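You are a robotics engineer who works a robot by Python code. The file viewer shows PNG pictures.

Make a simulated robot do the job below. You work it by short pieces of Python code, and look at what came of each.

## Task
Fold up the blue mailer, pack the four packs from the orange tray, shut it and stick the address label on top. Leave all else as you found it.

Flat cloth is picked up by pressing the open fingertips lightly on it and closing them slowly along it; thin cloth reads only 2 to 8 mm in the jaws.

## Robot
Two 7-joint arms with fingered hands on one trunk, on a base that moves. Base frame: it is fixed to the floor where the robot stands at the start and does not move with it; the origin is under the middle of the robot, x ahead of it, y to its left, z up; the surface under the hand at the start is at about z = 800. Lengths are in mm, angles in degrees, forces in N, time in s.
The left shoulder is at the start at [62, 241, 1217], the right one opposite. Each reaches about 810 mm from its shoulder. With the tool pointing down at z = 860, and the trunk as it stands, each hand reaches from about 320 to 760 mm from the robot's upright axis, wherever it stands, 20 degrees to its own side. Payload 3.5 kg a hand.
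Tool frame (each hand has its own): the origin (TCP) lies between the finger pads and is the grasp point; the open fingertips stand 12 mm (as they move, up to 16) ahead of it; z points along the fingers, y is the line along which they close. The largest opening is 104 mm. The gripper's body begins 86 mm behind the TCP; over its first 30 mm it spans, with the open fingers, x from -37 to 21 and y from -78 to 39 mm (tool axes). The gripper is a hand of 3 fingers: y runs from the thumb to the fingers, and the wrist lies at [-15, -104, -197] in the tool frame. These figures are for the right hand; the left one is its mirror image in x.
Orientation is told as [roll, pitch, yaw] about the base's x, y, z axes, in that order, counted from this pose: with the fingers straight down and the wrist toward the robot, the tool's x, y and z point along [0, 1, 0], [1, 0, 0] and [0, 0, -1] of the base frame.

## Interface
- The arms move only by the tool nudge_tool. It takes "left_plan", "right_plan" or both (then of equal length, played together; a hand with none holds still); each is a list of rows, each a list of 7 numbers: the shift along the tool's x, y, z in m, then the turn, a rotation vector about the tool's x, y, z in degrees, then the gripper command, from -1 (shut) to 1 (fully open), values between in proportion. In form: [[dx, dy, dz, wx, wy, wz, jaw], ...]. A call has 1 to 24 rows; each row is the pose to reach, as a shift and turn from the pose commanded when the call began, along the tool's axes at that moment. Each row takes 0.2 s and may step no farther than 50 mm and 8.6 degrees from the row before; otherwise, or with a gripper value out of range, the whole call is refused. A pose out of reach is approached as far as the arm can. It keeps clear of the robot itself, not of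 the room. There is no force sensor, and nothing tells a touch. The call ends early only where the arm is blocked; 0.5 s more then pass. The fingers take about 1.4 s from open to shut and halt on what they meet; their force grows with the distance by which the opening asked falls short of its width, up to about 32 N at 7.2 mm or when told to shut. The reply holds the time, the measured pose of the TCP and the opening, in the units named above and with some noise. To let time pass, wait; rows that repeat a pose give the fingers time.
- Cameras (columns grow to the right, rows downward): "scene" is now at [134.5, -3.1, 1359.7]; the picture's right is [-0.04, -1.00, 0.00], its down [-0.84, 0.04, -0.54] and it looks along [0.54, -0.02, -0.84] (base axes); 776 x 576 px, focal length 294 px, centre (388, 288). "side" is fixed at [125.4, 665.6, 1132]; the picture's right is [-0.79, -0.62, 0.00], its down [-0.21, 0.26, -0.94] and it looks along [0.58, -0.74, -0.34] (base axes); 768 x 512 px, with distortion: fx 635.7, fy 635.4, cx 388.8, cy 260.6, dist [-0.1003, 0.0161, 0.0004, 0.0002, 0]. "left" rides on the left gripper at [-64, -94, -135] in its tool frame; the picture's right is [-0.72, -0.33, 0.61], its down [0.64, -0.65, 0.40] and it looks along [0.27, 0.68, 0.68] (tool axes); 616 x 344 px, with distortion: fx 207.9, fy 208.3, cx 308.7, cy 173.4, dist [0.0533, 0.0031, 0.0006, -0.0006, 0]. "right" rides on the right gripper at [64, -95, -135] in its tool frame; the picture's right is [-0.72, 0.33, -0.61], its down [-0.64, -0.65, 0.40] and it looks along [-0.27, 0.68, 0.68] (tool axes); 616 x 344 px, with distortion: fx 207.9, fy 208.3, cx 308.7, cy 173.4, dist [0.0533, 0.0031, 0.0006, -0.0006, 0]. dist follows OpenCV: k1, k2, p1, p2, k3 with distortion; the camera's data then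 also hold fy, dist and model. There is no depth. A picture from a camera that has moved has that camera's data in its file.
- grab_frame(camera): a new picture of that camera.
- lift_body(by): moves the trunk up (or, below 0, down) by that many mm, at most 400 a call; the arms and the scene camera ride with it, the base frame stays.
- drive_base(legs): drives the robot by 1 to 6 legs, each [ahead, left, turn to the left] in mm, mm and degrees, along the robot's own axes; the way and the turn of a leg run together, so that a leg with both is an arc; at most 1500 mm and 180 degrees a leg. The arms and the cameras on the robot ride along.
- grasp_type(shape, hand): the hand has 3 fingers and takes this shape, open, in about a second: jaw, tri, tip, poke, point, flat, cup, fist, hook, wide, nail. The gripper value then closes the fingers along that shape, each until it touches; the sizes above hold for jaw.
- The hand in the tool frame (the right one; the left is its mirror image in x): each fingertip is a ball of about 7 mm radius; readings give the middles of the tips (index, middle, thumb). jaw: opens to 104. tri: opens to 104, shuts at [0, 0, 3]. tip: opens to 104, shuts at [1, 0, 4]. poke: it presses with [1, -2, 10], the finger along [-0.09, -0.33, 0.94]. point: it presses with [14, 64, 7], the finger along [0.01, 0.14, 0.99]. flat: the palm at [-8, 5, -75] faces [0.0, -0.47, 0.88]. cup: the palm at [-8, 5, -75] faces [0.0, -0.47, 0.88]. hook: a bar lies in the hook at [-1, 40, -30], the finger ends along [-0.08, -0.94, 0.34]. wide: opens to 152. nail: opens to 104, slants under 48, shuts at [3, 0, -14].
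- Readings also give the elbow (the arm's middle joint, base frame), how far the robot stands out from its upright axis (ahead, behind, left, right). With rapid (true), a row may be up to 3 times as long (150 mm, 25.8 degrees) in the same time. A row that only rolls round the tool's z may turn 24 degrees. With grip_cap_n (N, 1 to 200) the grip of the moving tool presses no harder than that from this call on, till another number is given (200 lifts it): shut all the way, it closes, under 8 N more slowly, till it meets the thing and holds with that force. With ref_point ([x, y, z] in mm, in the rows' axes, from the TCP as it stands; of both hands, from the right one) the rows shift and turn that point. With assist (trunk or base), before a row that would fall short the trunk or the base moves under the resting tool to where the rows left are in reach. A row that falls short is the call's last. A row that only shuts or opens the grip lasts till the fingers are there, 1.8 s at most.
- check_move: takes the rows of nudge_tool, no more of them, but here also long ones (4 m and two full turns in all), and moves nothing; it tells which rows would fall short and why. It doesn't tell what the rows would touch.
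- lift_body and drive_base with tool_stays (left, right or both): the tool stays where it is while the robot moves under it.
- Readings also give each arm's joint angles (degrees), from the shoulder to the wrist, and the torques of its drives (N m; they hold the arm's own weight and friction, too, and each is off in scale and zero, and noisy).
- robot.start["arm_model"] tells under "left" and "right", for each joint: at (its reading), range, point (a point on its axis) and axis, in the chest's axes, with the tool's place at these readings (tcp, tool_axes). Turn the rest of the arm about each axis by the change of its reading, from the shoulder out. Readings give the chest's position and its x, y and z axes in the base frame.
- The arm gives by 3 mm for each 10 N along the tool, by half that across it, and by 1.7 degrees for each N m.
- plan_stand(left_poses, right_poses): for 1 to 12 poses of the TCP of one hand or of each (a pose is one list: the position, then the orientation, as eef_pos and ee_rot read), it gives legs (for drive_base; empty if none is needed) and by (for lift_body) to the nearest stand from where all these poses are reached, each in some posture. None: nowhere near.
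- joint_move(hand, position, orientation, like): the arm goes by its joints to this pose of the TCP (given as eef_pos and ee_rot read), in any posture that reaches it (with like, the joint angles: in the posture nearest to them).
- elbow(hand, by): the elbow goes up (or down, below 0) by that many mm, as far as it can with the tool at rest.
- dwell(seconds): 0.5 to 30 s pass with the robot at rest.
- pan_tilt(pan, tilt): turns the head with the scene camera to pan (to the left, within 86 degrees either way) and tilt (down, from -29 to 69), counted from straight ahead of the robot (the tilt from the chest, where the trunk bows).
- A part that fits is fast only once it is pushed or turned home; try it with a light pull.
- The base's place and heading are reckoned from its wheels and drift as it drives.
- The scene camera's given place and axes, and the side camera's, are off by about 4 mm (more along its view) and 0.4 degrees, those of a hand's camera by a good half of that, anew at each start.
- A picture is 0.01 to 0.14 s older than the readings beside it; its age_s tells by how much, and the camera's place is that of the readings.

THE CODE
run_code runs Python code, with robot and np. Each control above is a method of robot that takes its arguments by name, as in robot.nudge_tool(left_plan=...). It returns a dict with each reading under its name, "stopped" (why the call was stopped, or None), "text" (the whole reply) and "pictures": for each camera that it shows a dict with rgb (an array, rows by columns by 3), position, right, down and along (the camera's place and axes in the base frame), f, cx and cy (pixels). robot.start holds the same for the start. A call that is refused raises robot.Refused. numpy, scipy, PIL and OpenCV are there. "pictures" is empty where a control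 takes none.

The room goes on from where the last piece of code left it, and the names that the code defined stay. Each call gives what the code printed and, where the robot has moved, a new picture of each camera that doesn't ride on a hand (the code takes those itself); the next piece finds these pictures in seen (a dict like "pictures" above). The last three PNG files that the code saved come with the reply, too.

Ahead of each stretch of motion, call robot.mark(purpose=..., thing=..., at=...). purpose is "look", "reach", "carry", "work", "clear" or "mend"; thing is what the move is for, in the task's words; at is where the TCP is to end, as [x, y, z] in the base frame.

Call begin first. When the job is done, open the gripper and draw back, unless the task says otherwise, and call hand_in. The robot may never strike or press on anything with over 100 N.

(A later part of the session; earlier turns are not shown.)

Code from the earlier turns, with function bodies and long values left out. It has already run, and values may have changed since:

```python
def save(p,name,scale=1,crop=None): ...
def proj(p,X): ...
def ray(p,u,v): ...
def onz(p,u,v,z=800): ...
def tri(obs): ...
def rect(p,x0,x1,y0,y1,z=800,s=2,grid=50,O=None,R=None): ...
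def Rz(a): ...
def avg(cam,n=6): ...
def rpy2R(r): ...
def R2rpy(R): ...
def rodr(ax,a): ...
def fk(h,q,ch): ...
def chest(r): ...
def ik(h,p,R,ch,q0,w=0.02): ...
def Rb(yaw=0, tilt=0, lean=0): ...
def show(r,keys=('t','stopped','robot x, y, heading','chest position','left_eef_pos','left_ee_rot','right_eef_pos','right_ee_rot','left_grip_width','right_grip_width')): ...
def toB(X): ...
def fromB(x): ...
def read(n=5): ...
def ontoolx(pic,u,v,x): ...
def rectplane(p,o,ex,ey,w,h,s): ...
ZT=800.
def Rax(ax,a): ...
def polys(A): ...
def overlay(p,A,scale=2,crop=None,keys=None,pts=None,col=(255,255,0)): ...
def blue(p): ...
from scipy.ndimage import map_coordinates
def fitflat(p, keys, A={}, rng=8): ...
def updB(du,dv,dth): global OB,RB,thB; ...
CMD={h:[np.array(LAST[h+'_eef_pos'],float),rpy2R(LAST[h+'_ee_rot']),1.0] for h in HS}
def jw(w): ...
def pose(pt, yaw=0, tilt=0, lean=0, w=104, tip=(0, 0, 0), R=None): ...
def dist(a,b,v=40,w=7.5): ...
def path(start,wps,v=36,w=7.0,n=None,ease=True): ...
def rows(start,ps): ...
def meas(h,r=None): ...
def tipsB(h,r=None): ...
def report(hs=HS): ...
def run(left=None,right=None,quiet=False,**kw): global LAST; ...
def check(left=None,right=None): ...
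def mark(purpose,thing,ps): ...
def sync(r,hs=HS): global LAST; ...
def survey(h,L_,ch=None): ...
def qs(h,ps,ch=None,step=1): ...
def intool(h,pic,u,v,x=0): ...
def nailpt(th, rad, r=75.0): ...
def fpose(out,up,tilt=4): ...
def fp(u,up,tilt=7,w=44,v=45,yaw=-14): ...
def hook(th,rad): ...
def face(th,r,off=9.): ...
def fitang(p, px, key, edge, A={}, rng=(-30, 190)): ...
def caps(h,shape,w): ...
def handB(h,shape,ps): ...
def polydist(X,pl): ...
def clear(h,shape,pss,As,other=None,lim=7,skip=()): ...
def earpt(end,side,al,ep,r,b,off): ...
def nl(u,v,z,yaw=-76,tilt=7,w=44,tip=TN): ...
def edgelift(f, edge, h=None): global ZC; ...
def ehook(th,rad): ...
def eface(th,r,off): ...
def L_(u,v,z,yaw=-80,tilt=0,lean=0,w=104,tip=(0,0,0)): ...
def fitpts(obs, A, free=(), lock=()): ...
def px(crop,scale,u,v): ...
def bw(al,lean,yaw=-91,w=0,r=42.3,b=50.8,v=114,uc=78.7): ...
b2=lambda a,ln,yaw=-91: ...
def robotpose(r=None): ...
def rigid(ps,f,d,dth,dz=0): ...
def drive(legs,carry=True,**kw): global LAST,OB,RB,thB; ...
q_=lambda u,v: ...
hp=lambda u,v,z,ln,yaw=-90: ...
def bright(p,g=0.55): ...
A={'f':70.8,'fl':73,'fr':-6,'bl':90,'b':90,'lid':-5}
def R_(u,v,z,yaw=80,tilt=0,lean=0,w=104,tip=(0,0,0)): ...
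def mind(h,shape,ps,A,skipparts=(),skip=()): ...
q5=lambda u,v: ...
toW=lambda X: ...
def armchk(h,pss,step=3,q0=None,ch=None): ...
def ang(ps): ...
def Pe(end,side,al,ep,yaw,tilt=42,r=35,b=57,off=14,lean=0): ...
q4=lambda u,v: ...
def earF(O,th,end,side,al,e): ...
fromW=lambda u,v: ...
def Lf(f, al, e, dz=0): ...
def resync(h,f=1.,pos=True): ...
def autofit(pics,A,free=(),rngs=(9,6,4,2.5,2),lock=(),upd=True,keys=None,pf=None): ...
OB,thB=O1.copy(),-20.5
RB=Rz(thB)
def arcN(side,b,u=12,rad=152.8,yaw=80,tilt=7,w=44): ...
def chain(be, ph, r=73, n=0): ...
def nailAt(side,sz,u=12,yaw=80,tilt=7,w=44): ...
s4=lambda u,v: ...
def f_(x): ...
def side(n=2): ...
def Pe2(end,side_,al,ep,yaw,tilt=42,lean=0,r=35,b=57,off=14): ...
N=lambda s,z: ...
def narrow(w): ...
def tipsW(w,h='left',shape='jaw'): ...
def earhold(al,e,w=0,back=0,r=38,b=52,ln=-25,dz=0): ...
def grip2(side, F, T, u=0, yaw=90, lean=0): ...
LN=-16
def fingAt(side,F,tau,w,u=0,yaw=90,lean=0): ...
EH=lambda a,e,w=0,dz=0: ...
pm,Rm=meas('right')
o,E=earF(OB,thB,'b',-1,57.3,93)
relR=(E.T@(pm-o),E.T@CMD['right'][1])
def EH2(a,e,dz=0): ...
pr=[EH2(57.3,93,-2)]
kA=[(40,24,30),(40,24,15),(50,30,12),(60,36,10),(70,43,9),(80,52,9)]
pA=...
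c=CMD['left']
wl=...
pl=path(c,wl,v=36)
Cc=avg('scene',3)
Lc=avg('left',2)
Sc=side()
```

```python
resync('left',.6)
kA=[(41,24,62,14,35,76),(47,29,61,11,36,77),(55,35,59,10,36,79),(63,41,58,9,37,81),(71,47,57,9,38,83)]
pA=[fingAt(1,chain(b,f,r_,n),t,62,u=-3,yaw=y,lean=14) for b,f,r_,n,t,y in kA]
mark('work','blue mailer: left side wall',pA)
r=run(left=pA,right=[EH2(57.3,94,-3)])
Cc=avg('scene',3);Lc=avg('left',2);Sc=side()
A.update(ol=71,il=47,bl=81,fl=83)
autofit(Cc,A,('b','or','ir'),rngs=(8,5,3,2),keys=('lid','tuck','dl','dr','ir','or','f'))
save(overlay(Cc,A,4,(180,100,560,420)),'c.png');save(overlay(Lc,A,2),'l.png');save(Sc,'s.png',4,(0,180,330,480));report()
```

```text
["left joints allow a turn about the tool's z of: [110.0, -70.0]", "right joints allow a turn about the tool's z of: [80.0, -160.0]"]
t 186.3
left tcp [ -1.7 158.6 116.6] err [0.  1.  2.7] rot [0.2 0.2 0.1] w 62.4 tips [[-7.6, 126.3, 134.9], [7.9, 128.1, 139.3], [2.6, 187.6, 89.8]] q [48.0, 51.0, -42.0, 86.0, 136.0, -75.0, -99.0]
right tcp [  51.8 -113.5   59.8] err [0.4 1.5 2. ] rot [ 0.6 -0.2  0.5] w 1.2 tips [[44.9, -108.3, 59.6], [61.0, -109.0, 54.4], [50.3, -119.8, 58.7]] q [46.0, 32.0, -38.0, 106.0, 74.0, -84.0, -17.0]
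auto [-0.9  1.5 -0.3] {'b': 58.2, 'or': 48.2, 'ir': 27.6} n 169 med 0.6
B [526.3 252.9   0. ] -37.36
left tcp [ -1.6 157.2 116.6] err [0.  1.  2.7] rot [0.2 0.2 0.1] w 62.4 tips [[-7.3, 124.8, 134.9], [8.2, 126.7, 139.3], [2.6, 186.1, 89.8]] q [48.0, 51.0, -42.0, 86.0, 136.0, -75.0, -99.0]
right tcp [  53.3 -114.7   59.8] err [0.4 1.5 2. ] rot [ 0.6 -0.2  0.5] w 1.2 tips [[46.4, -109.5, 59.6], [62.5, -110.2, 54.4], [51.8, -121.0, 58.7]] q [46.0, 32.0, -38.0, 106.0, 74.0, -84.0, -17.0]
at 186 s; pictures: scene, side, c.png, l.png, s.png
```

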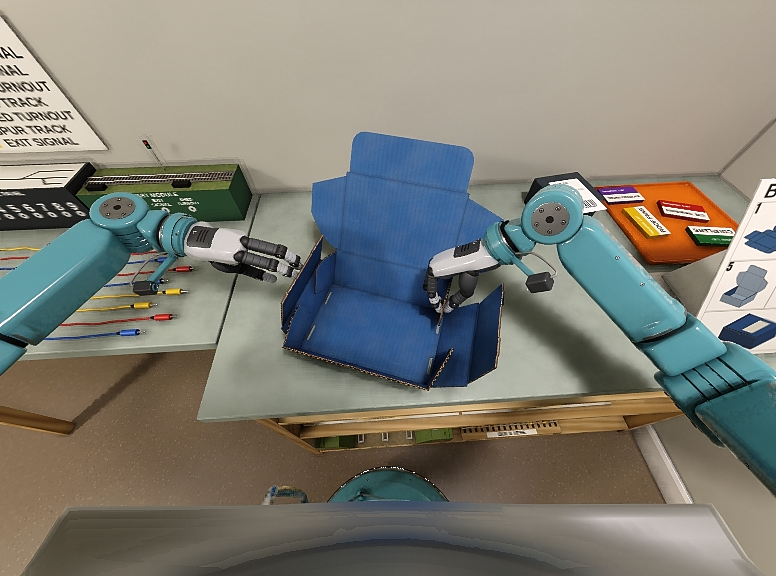

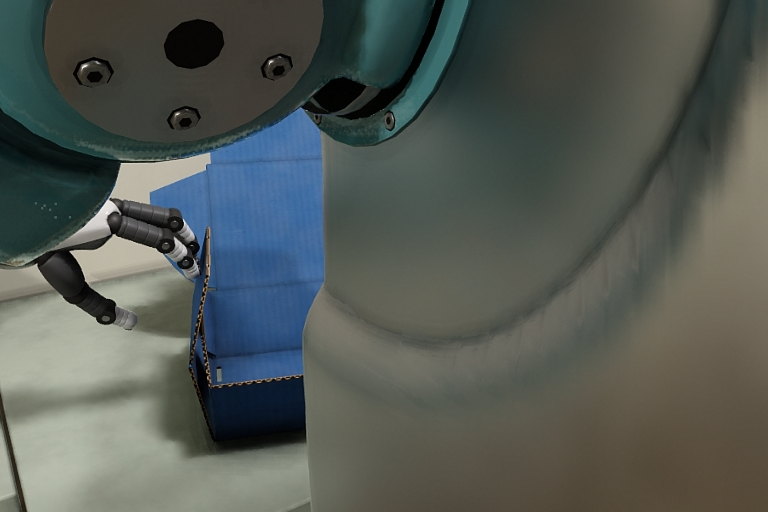

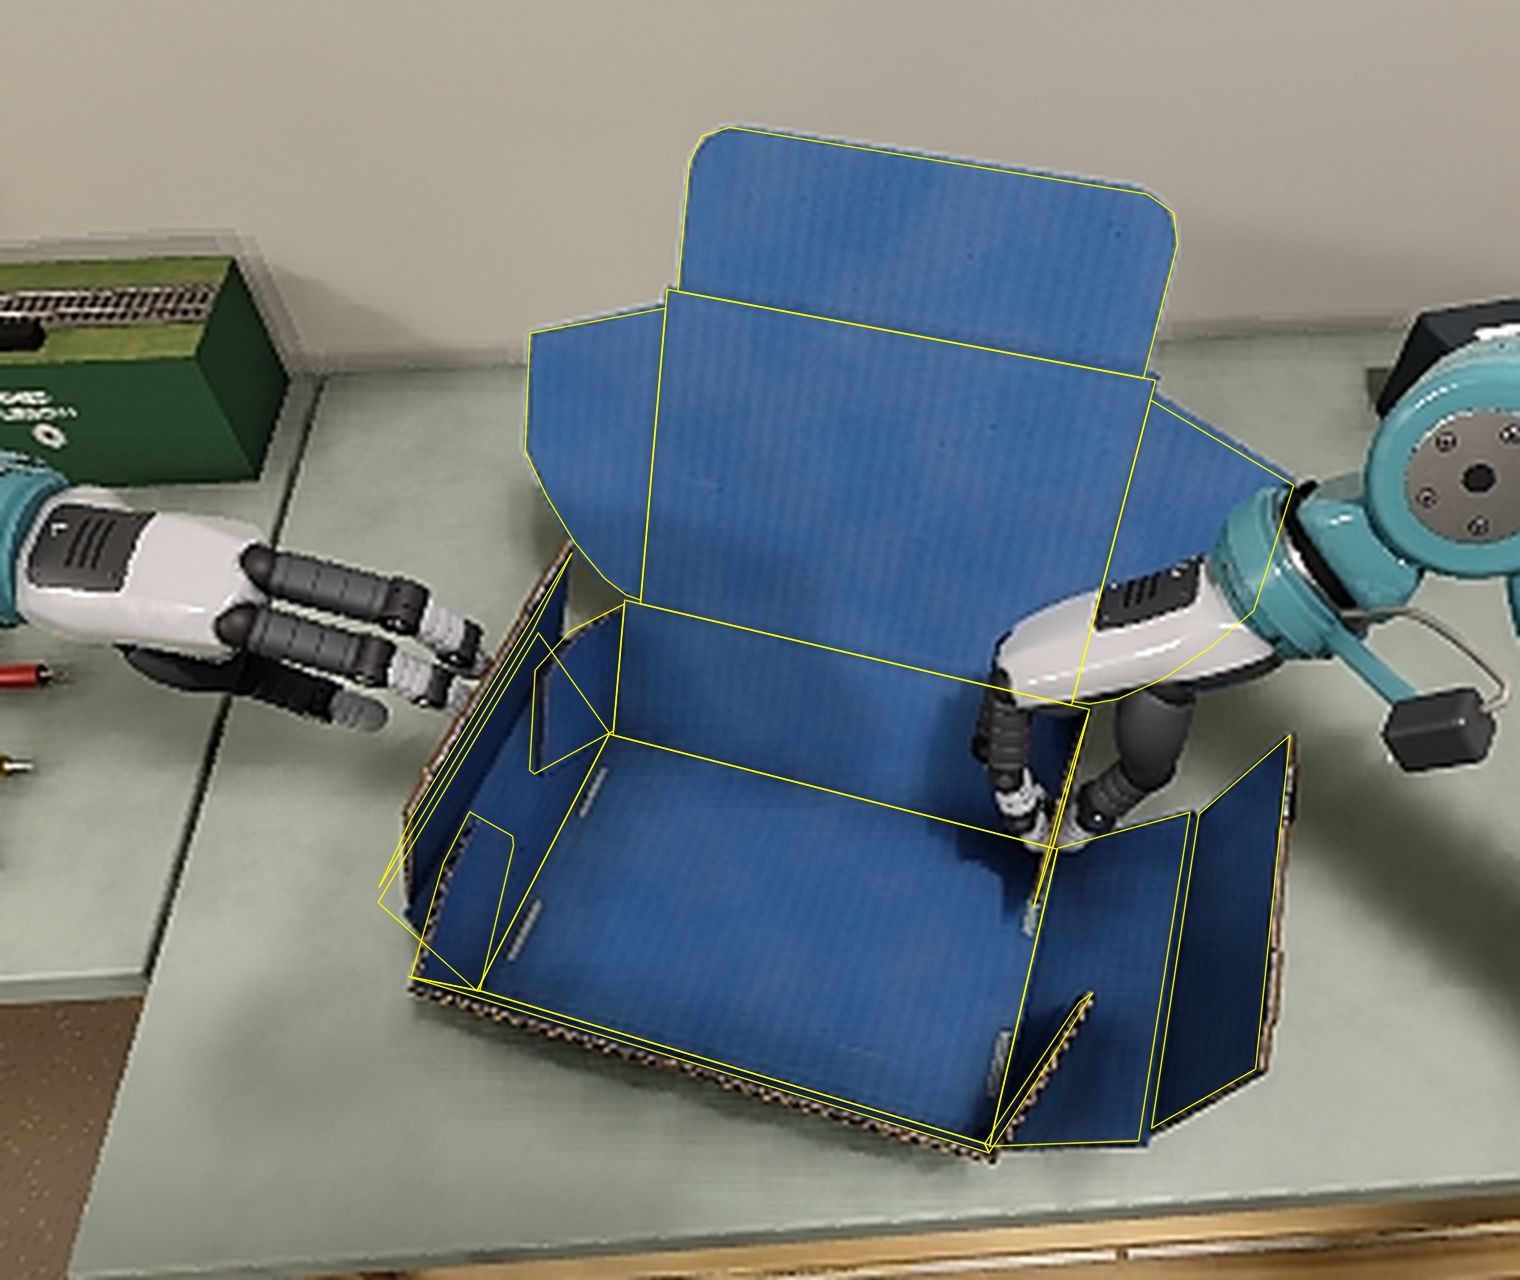

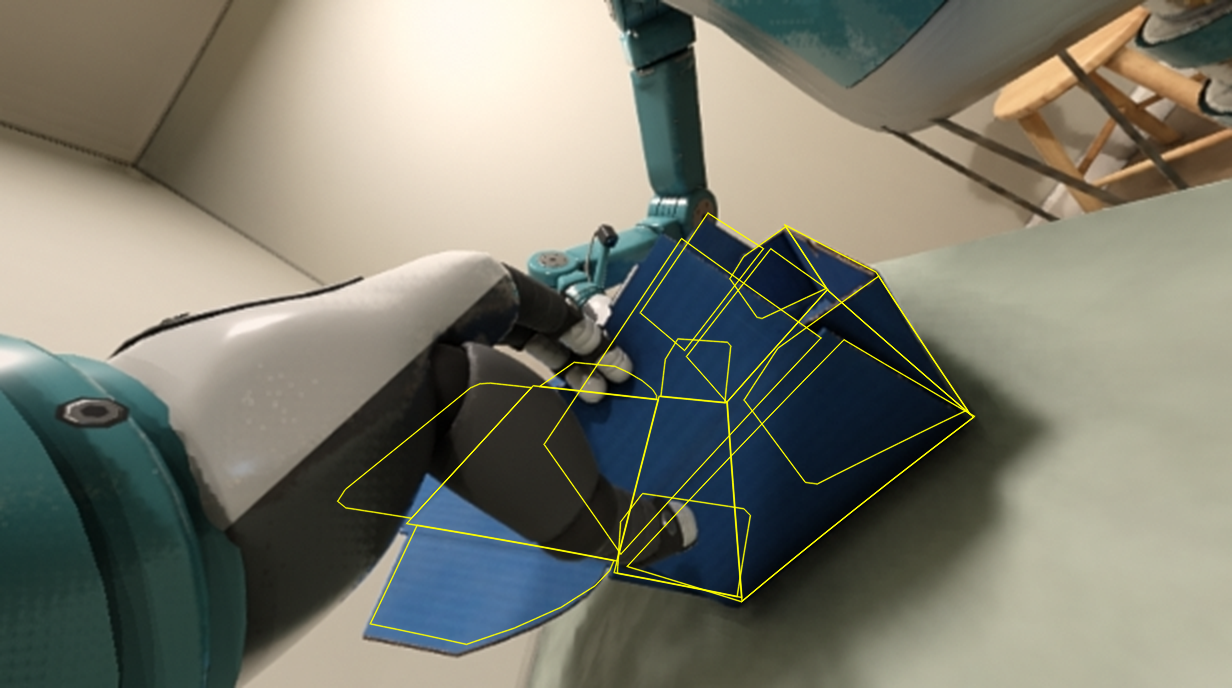

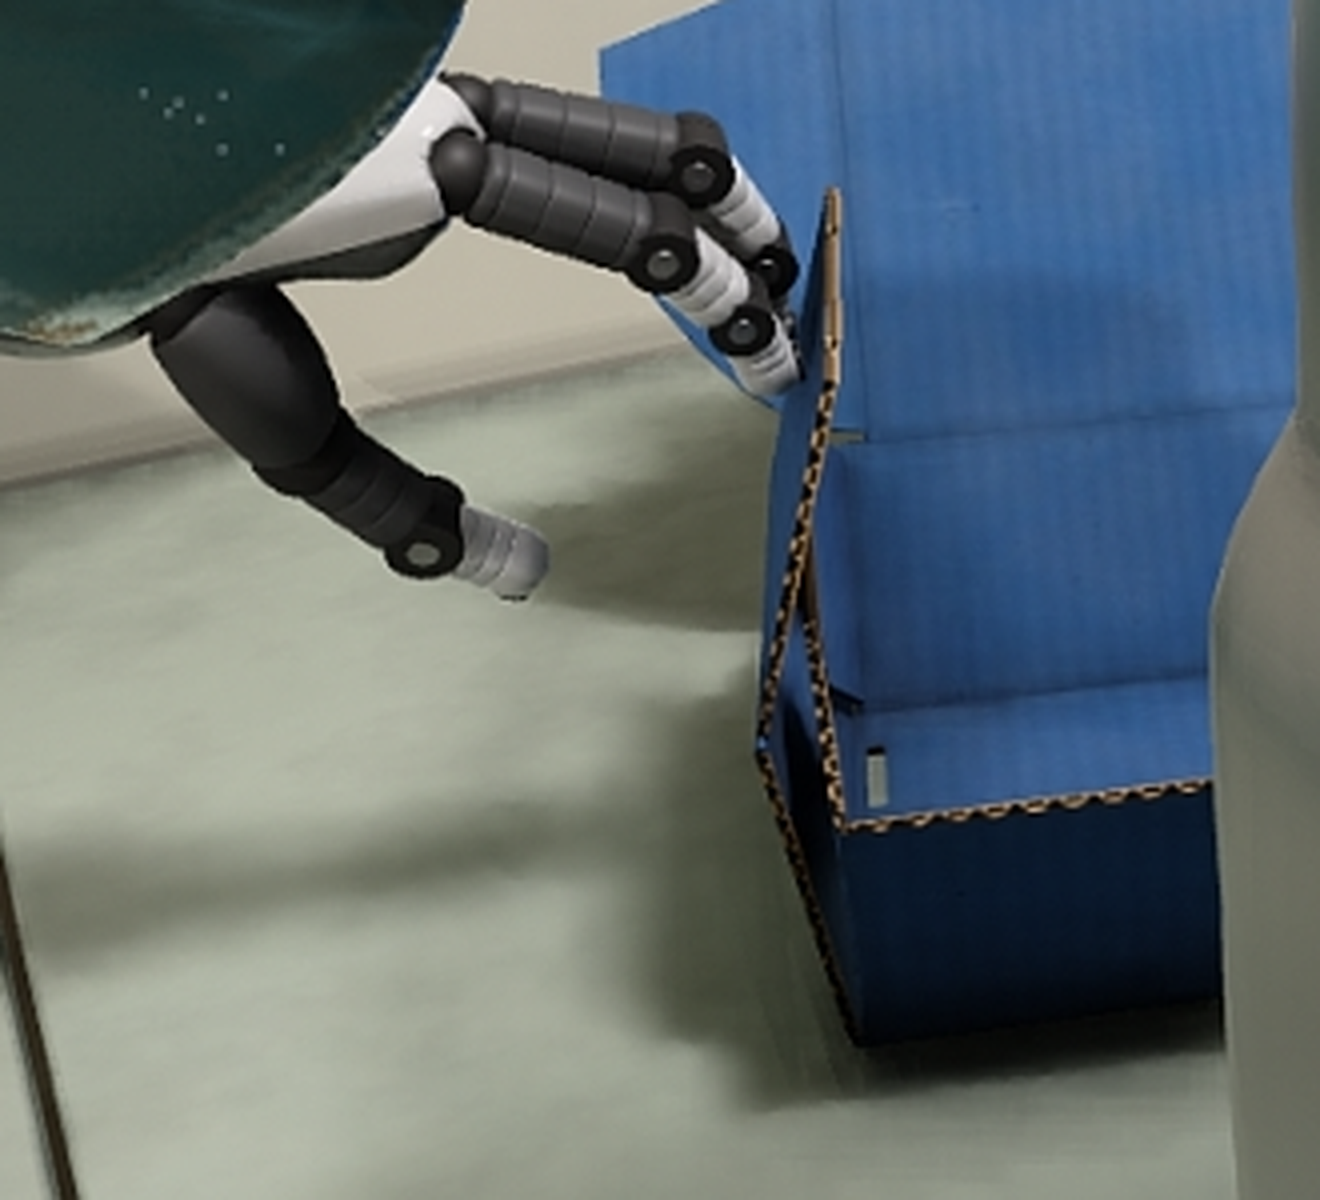

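```python
updB(.5,-1,.2)
pr=path(CMD['right'],[EH2(67,95,-3),EH2(77,96,-3),EH2(87,97,-3)],v=8,w=4.5)
pl=path(CMD['left'],[fingAt(1,chain(78,50,56,9),38,62,u=-3,yaw=85,lean=14)],n=len(pr))
mark('work','blue mailer: back wall',pr)
r=run(left=pl,right=pr)
Cc=avg('scene',3);Lc=avg('left',2);Sc=side();Rc=avg('right',2)
A.update(ol=83,il=40,bl=88,fl=88,b=86,br=97,f=67)
autofit(Cc,A,('b','or','ir'),rngs=(10,7,5,3,2),keys=('lid','tuck','dl','dr','ir','or','f'))
save(overlay(Cc,A,4,(180,100,560,420)),'c.png');save(overlay(Rc,A,2),'r.png');save(Sc,'s.png',4,(0,180,330,480));report()
```

```text
B [526.  251.8   0. ] -37.16
["left joints allow a turn about the tool's z of: [110.0, -70.0]", "right joints allow a turn about the tool's z of: [100.0, -240.0]"]
t 188.3
left tcp [  0.3 139.6 113.5] err [0.9 0.4 1.9] rot [0.  0.3 0.2] w 61.8 tips [[-6.6, 107.3, 131.7], [9.0, 108.6, 136.0], [5.4, 168.5, 86.8]] q [48.0, 49.0, -43.0, 87.0, 134.0, -75.0, -98.0]
right tcp [  27.1 -110.5   39.5] err [1.3 1.9 1. ] rot [ 0.4 -0.1  0.1] w 1.1 tips [[23.6, -105.8, 36.1], [40.2, -108.1, 39.8], [27.3, -117.2, 37.5]] q [35.0, 36.0, -48.0, 131.0, 34.0, -76.0, -7.0]
auto [ 3.1 -1.9  0.3] {'b': 87.2, 'or': 45.1, 'ir': 28.4} n 136 med 0.36
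B [527.3 248.5   0. ] -36.85
left tcp [ -2.  141.5 113.5] err [0.9 0.4 1.9] rot [0.  0.3 0.2] w 61.8 tips [[-9.1, 109.3, 131.7], [6.5, 110.5, 136.0], [3.3, 170.4, 86.8]] q [48.0, 49.0, -43.0, 87.0, 134.0, -75.0, -98.0]
right tcp [  23.5 -108.7   39.5] err [1.3 1.9 1. ] rot [ 0.4 -0.1  0.1] w 1.1 tips [[19.9, -104.0, 36.1], [36.5, -106.4, 39.8], [23.6, -115.4, 37.5]] q [35.0, 36.0, -48.0, 131.0, 34.0, -76.0, -7.0]
at 188 s; pictures: scene, side, c.png, r.png, s.png
```

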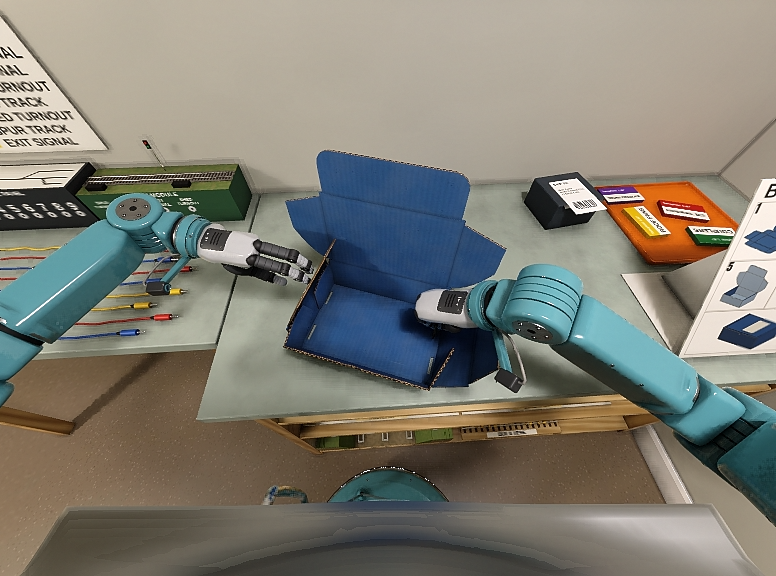

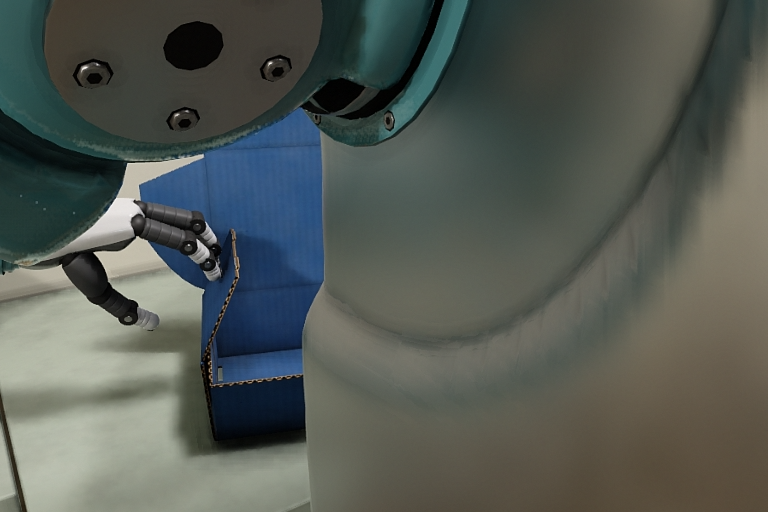

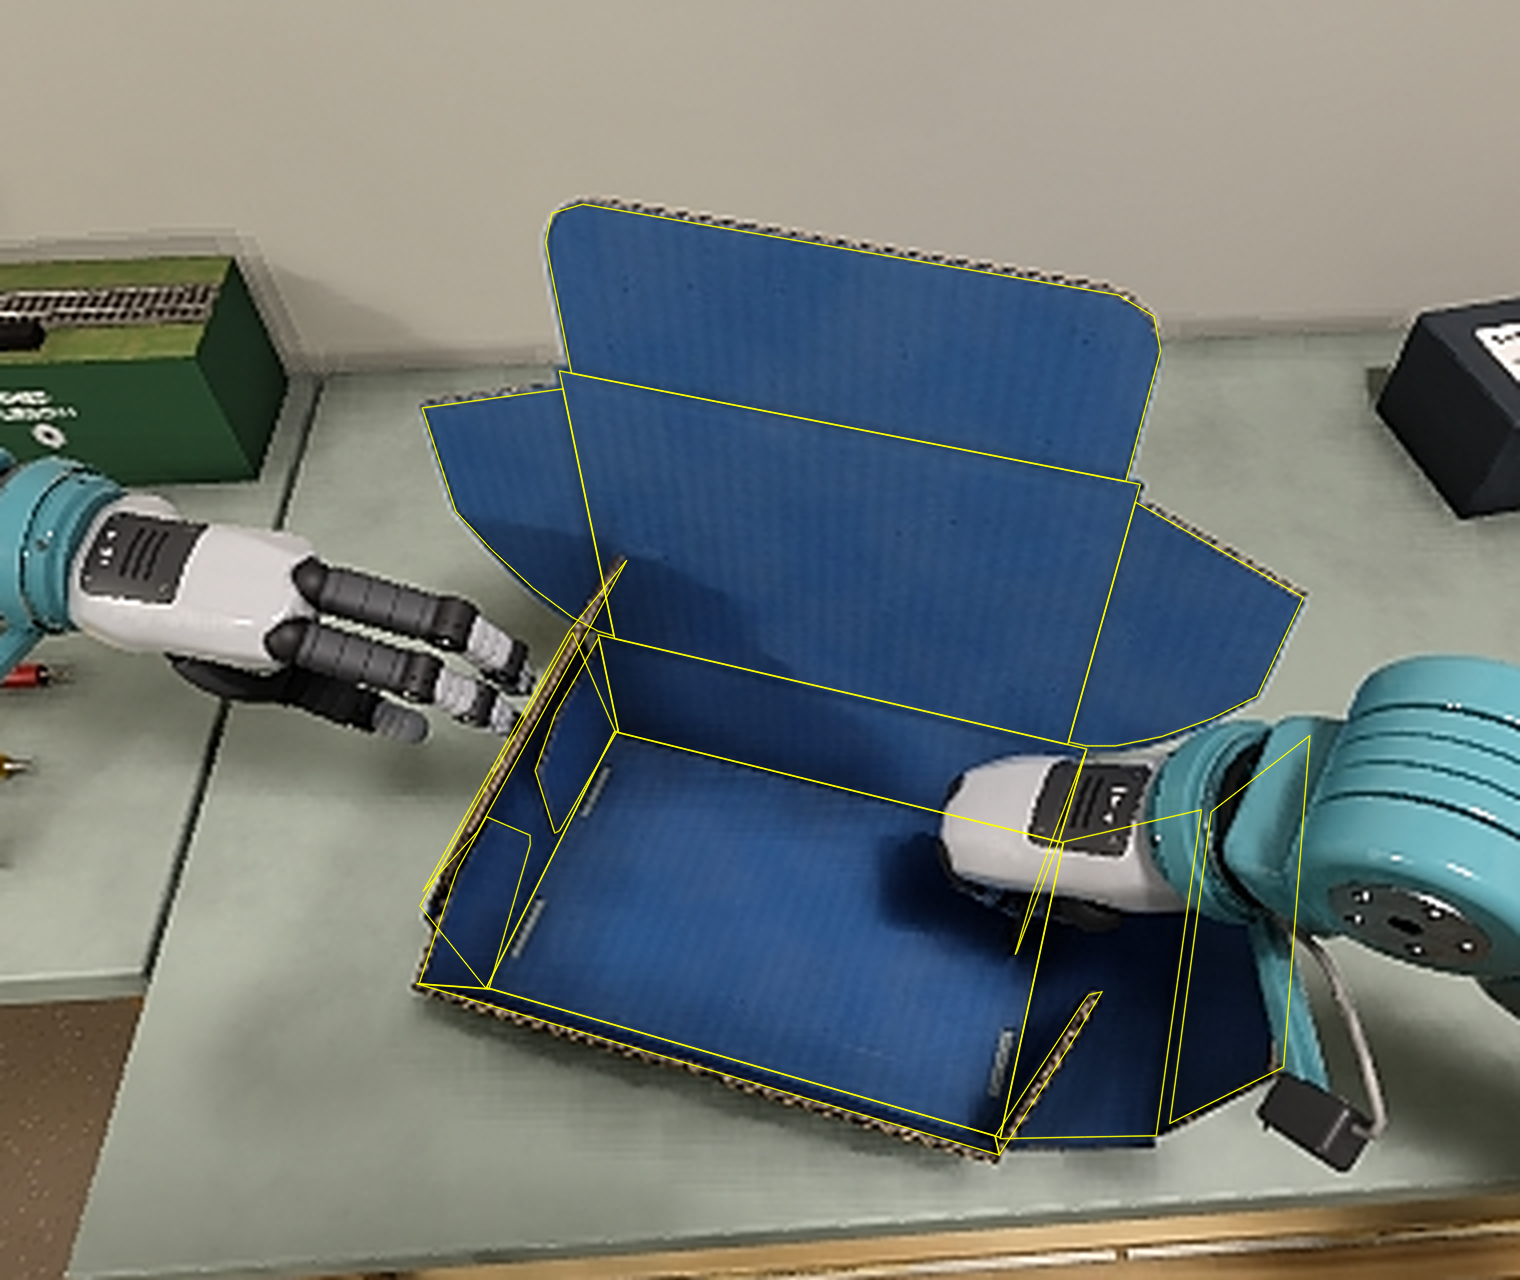

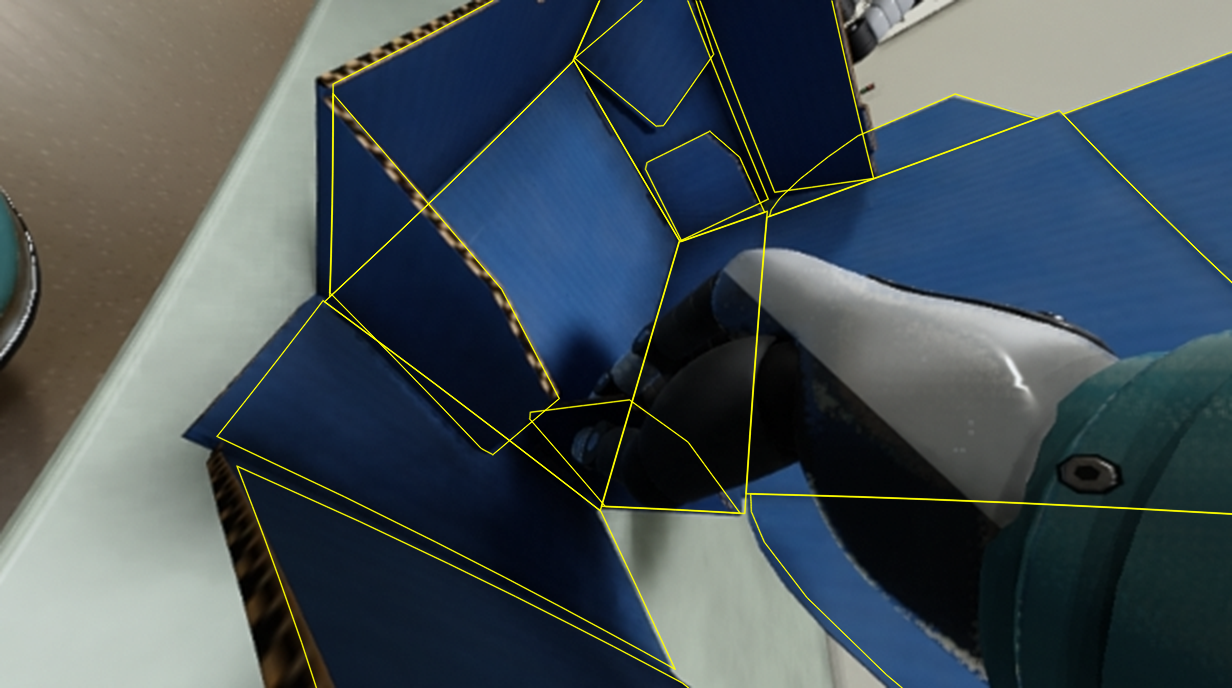

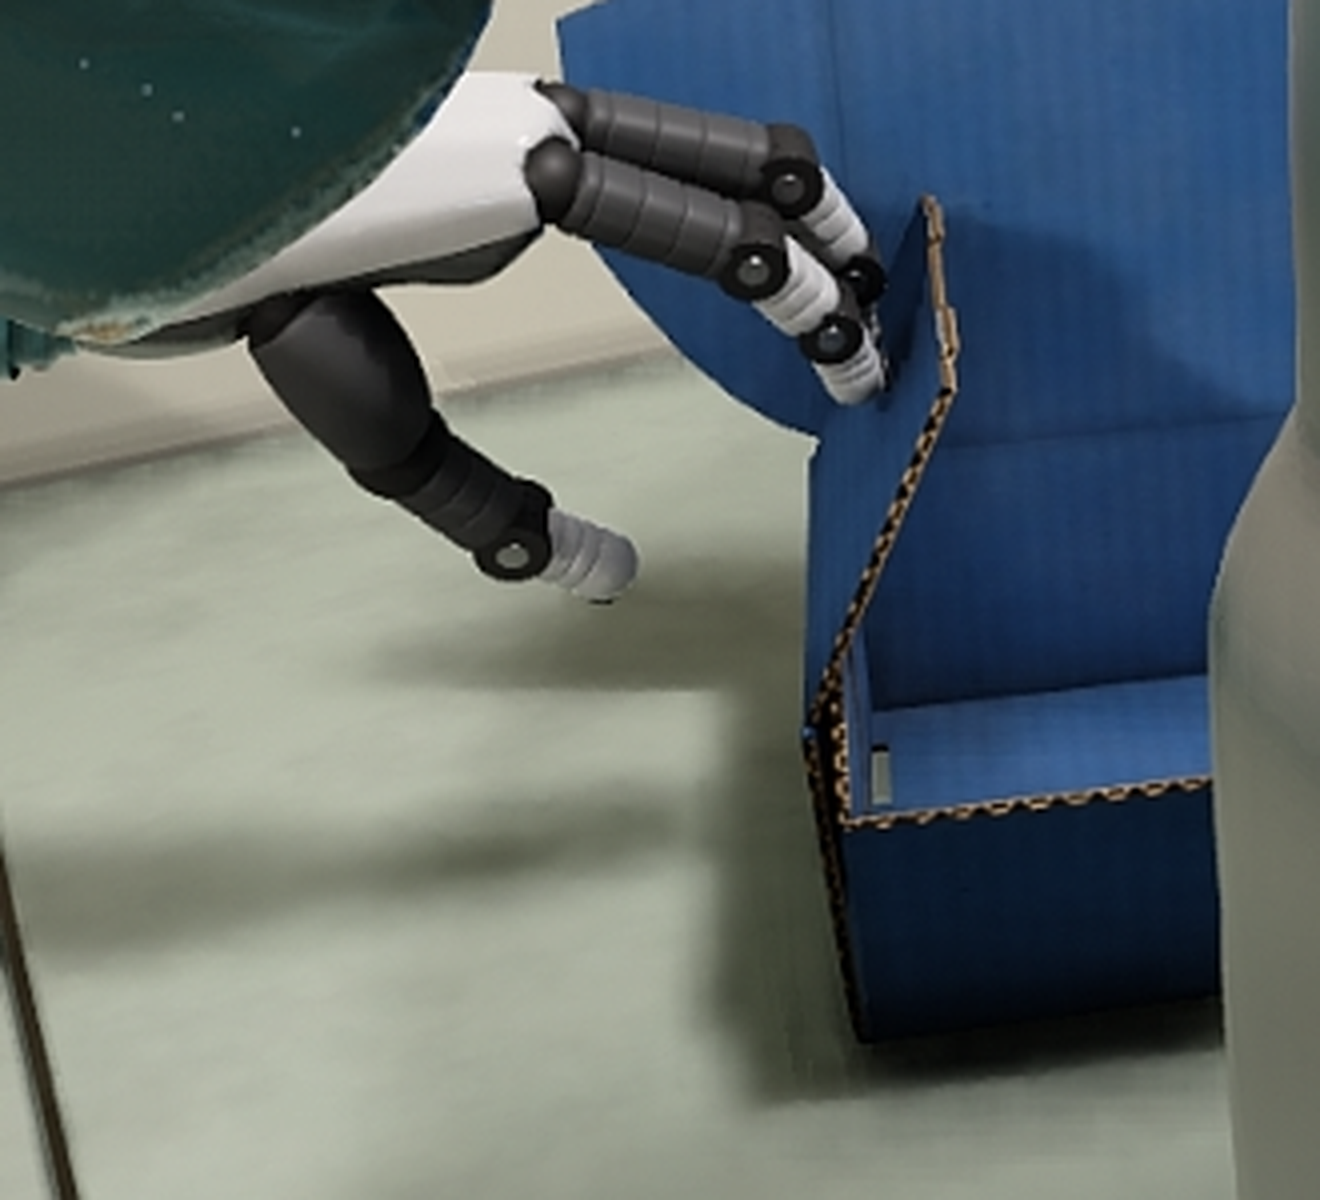

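```python
def slotfit(p,which,upd=True,win=4):
    Bm=blue(p);P=[];Q=[]
    for su,sv in which:
        c=np.array([su*40.5,sv*114.5,ZT+1.5]);g=np.array([c+[a,b,0] for a in np.arange(-22,22.1,.5) for b in np.arange(-win-2,win+2.1,.5)])
        uv=proj(p,g@RB.T+OB);v=map_coordinates(Bm,[uv[:,1],uv[:,0]],order=1);w=np.clip(np.percentile(v,70)*.7-v,0,None)
        P.append(c[:2]);Q.append((g[:,:2]*w[:,None]).sum(0)/w.sum())
    P,Q=np.array(P),np.array(Q);J=np.concatenate([[[1,0,-np.radians(y)],[0,1,np.radians(x)]] for x,y in P])
    x=np.linalg.lstsq(np.r_[J,[[0,0,.3]]],np.r_[(Q-P).ravel(),0],rcond=None)[0];print('slots',(Q-P).round(1).tolist(),x.round(2))
    if upd: updB(*x)
for i in range(2): slotfit(Cc,[(1,1),(-1,1),(-1,-1)])
report()
kB=[(84,58,56,None),(88,70,55,None)]
def rollpts(ph,r,zt,gap=0,be=89):
    return chain(be,ph,r,9),np.array([9.3+gap+zt/np.tan(np.radians(be)),zt])
def grip2(side,F,T,u=0,yaw=90,lean=0):
    h='left' if side>0 else 'right';F=np.array(F,float);T=np.array(T,float)
    w=float(np.clip(np.linalg.norm(F-T)-15,0,104));tau=np.degrees(np.arctan2(F[1]-T[1],T[0]-F[0]))+.7
    return fingAt(side,F,tau,w,u,yaw,lean),round(tau,1),round(w,1)
for ph,r_,zt,gap in [(60,55,70,8),(75,55,66,2),(90,54,62,0),(105,53,56,0),(120,52,50,0),(135,51,43,0),(150,50,36,0),(162,49,32,0),(172,48,31,0),(180,48,31,0)]:
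    F,T=rollpts(ph,r_,zt,gap);p,tau,w=grip2(1,F,T,-3,88,8)
    print(ph,F.round(),T.round(),tau,w,end=' ');clear('left','jaw',[p],{**A,'ol':89,'il':ph,'bl':90,'fl':90},other=('right','jaw',CMD['right']),lim=3);print()
```

```text
slots [[-2.1, 0.6], [-2.0, 1.0], [-3.1, 0.5]] [-2.54  0.63 -0.24]
B [525.7 250.5   0. ] -37.09
slots [[-0.0, 0.1], [0.1, 0.2], [-0.0, -0.3]] [-0.  0.  0.]
B [525.7 250.5   0. ] -37.09
left tcp [ -0.  140.9 113.5] err [0.9 0.4 1.9] rot [0.  0.3 0.2] w 61.8 tips [[-7.0, 108.6, 131.7], [8.6, 109.9, 136.0], [5.1, 169.8, 86.8]] q [48.0, 49.0, -43.0, 87.0, 134.0, -75.0, -98.0]
right tcp [  26.5 -109.2   39.5] err [1.3 1.9 1. ] rot [ 0.4 -0.1  0.1] w 1.1 tips [[22.9, -104.6, 36.1], [39.5, -106.9, 39.8], [26.6, -115.9, 37.5]] q [35.0, 36.0, -48.0, 131.0, 34.0, -76.0, -7.0]
60 [-44. 120.] [19. 70.] 39.2 65.3 0 il:indextip -0

75 [-53. 107.] [12. 66.] 32.9 62.3 0 ol:thumbtip 2, il:indextip -0

90 [-57.  93.] [10. 62.] 25.3 59.1 0 ol:thumbtip 1, il:indextip -0

105 [-57.  78.] [10. 56.] 18.8 56.2 0 ol:thumbtip 1, il:indextip -0

120 [-54.  64.] [10. 50.] 13.2 50.8 0 ol:thumbtip 1, il:indextip -0

135 [-48.  52.] [10. 43.] 9.4 43.3 0 ol:thumbtip 1, il:indextip 0

150 [-38.  42.] [10. 36.] 7.5 33.6 0 ol:thumbtip 1, il:indextip 0

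162 [-30.  36.] [10. 32.] 6.4 24.6 0 ol:thumbtip 1, il:indextip 1

172 [-22.  33.] [10. 31.] 3.9 16.4 0 ol:thumbtip 1, il:middletip 1

180 [-15.  30.] [10. 31.] -0.5 9.8 0 ol:thumbtip 1, il:middletip 0
at 188 s; pictures: none, as the robot has not moved
```

```python
resync('left',.5)
keys=[(52,55,None),(60,55,70,8),(75,55,66,2),(90,54,62,0),(105,53,56,0)]
wl=[fingAt(1,chain(86,52,55,9),38.5,64,u=-3,yaw=86,lean=13)]
for (ph,r_,zt,gap),ln in zip(keys[1:],(12,11,10,9)):
    F,T=rollpts(ph,r_,zt,gap);wl.append(grip2(1,F,T,-3,87,ln)[0])
pl=path(CMD['left'],wl,v=14,w=5)
mark('work','blue mailer: left inner wall',pl)
r=run(left=pl)
Cc=avg('scene',3);Sc=side();Rc=avg('right',2)
A.update(ol=89,il=105,bl=90,fl=92)
save(overlay(Cc,A,5,(230,180,500,420)),'c.png');save(overlay(Rc,A,2),'r.png');save(Sc,'s.png',4,(60,180,330,480))
```

```text
["left joints allow a turn about the tool's z of: [140.0, -50.0]"]
t 190.4
left tcp [-3.4 96.4 80.7] err [ 0.1 -0.8 11. ] rot [-1.8 -0.4 -0.3] w 59.0 tips [[-9.0, 57.9, 89.3], [8.3, 62.1, 91.5], [-1.5, 129.3, 64.5]] q [56.0, 48.0, -56.0, 99.0, 115.0, -64.0, -79.0]
right tcp [  28.1 -110.2   40.9] err [2.9 1.  2.4] rot [ 0.5 -0.2 -0.1] w 1.5 tips [[24.6, -104.8, 37.4], [39.2, -107.8, 40.8], [27.1, -117.8, 39.5]] q [35.0, 36.0, -48.0, 131.0, 34.0, -76.0, -7.0]
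at 190 s; pictures: scene, side, c.png, r.png, s.png
```

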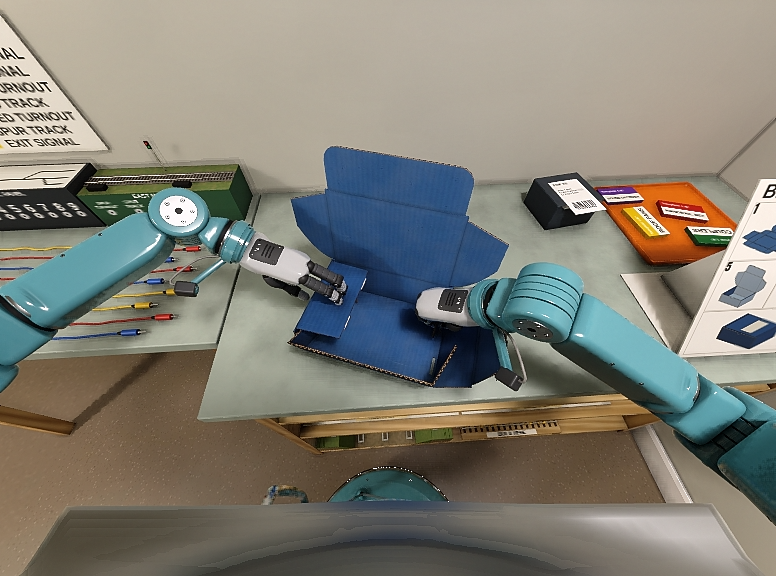

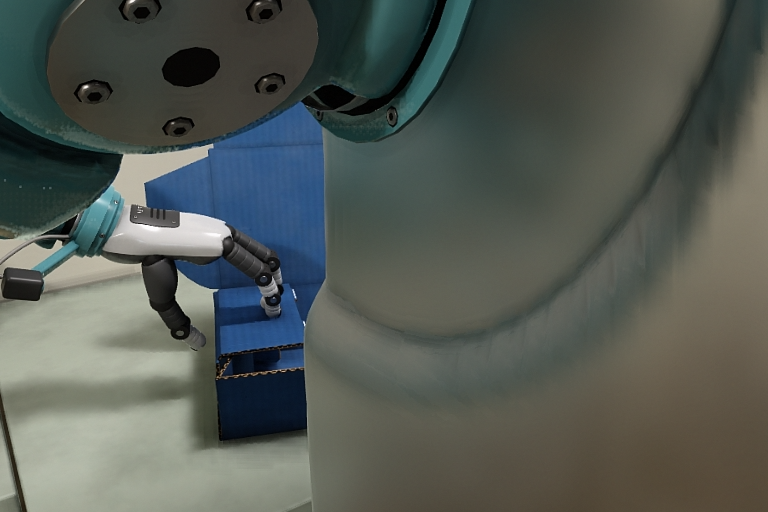

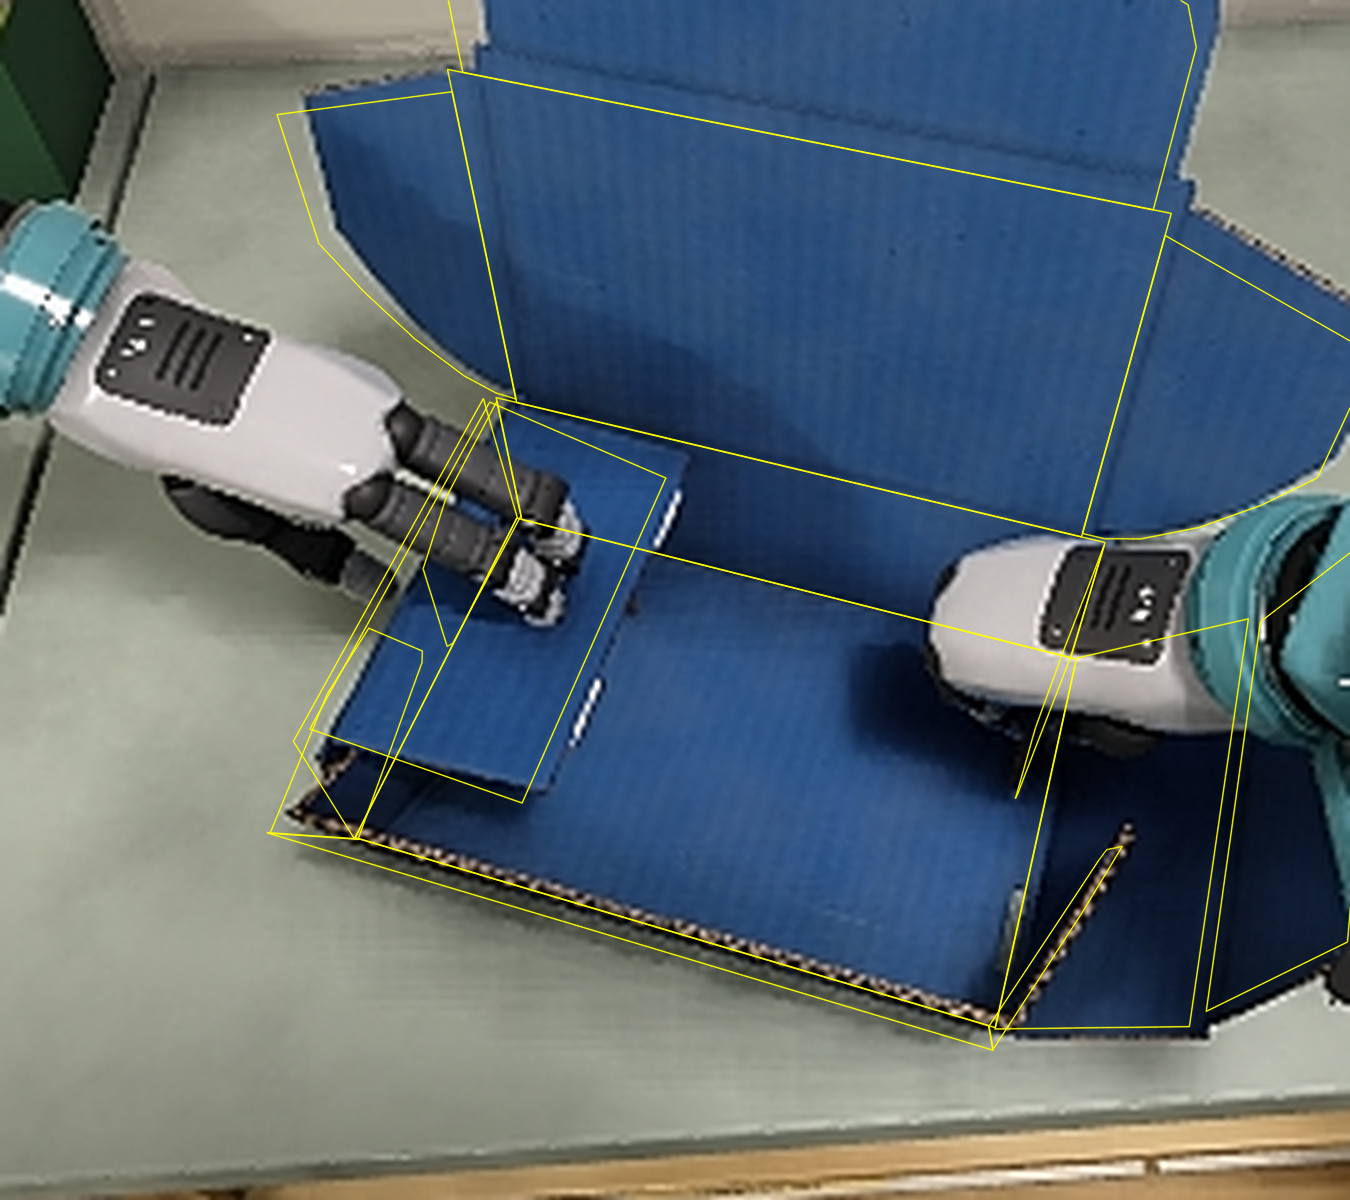

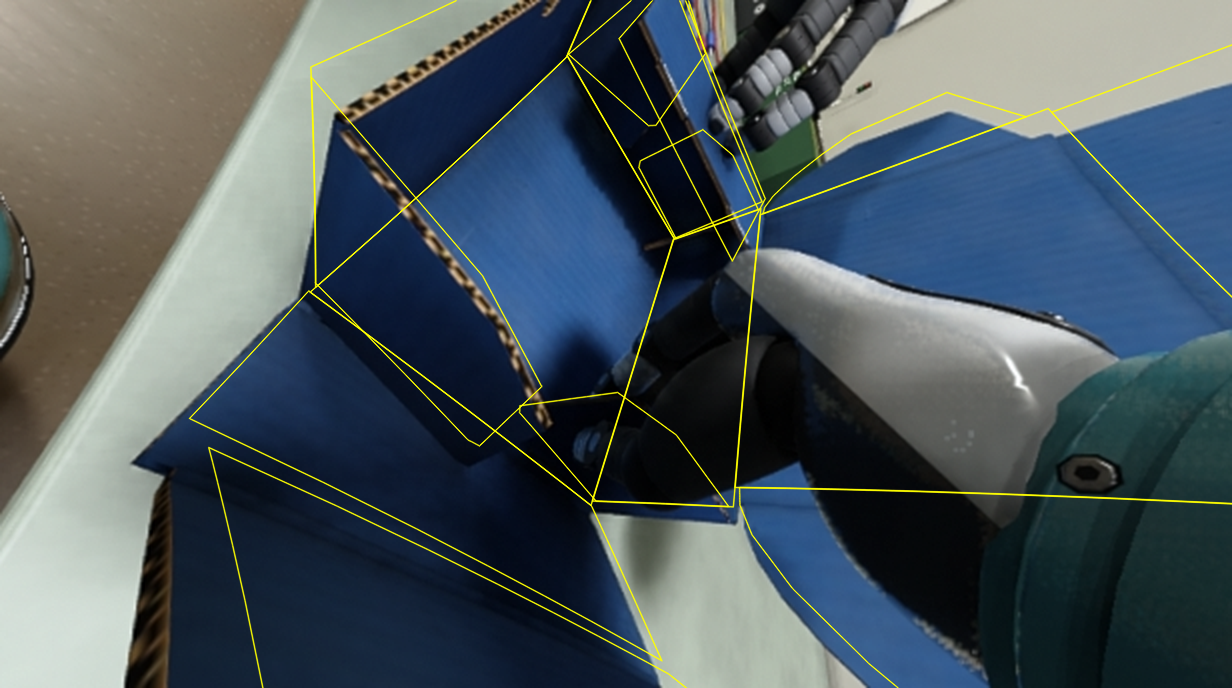

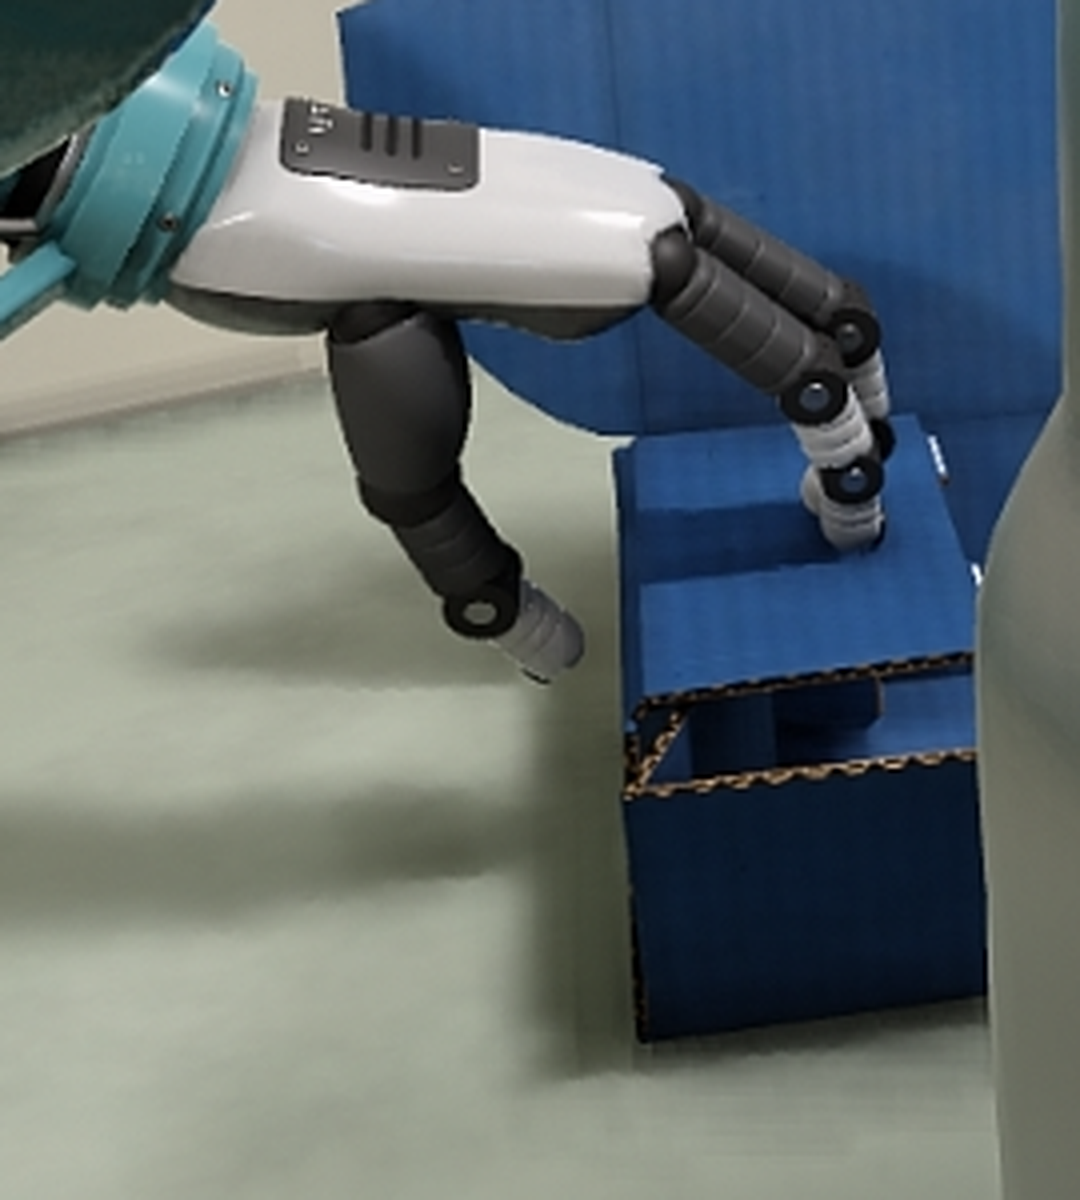

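```python
Lc=avg('left',3)
g5=lambda u,v:px((230,180),5,u,v)
A.update(ol=95,il=85,bl=138,fl=112,f=75,b=84)
fr_=('ol','il','f','b','bl','fr')
x=fitpts([(Cc,g5(688,457),'il',2),(Cc,g5(543,792),'il',1),(Cc,g5(315,755),'ol',1),(Cc,g5(287,812),'f',2),(Cc,g5(1015,1022),'f',1),(Cc,g5(477,47),'lid',2),(Cc,g5(1194,182),'lid',1),(Cc,g5(304,95),'dl',6),(Cc,g5(634,606),'bl',2),(Cc,g5(1130,826),'fr',3)],A,fr_,lock=(0,1,2))
A.update({k:round(float(x[3+i]),1) for i,k in enumerate(fr_)})
slotfit(Cc,[(-1,-1)],upd=False)
save(overlay(Lc,A,2.5),'l.png');save(np.clip((Rc['rgb']/255.)**.5*255,0,255).astype(np.uint8),'r.png',5,(250,0,450,170));save(np.clip((Sc['rgb']/255.)**.6*255,0,255).astype(np.uint8),'s.png',9,(190,270,320,400))
```

```text
fit [-0.  -0.2  0.1] {'ol': np.float64(94.9), 'il': np.float64(86.6), 'f': np.float64(73.6), 'b': np.float64(83.2), 'bl': np.float64(152.1), 'fr': np.float64(69.1)} res [-0.0, 0.2, 0.1, -0.4, 0.2, -1.3, -1.9, -1.0, -2.8, -0.3, -1.5, -1.0, -3.0, -0.4, -1.3, -0.6, -0.0, -0.1, -0.5, 0.8]
slots [[0.0, -4.2]] [ 0.03 -4.21 -0.  ]
at 190 s; pictures: l.png, r.png, s.png
```

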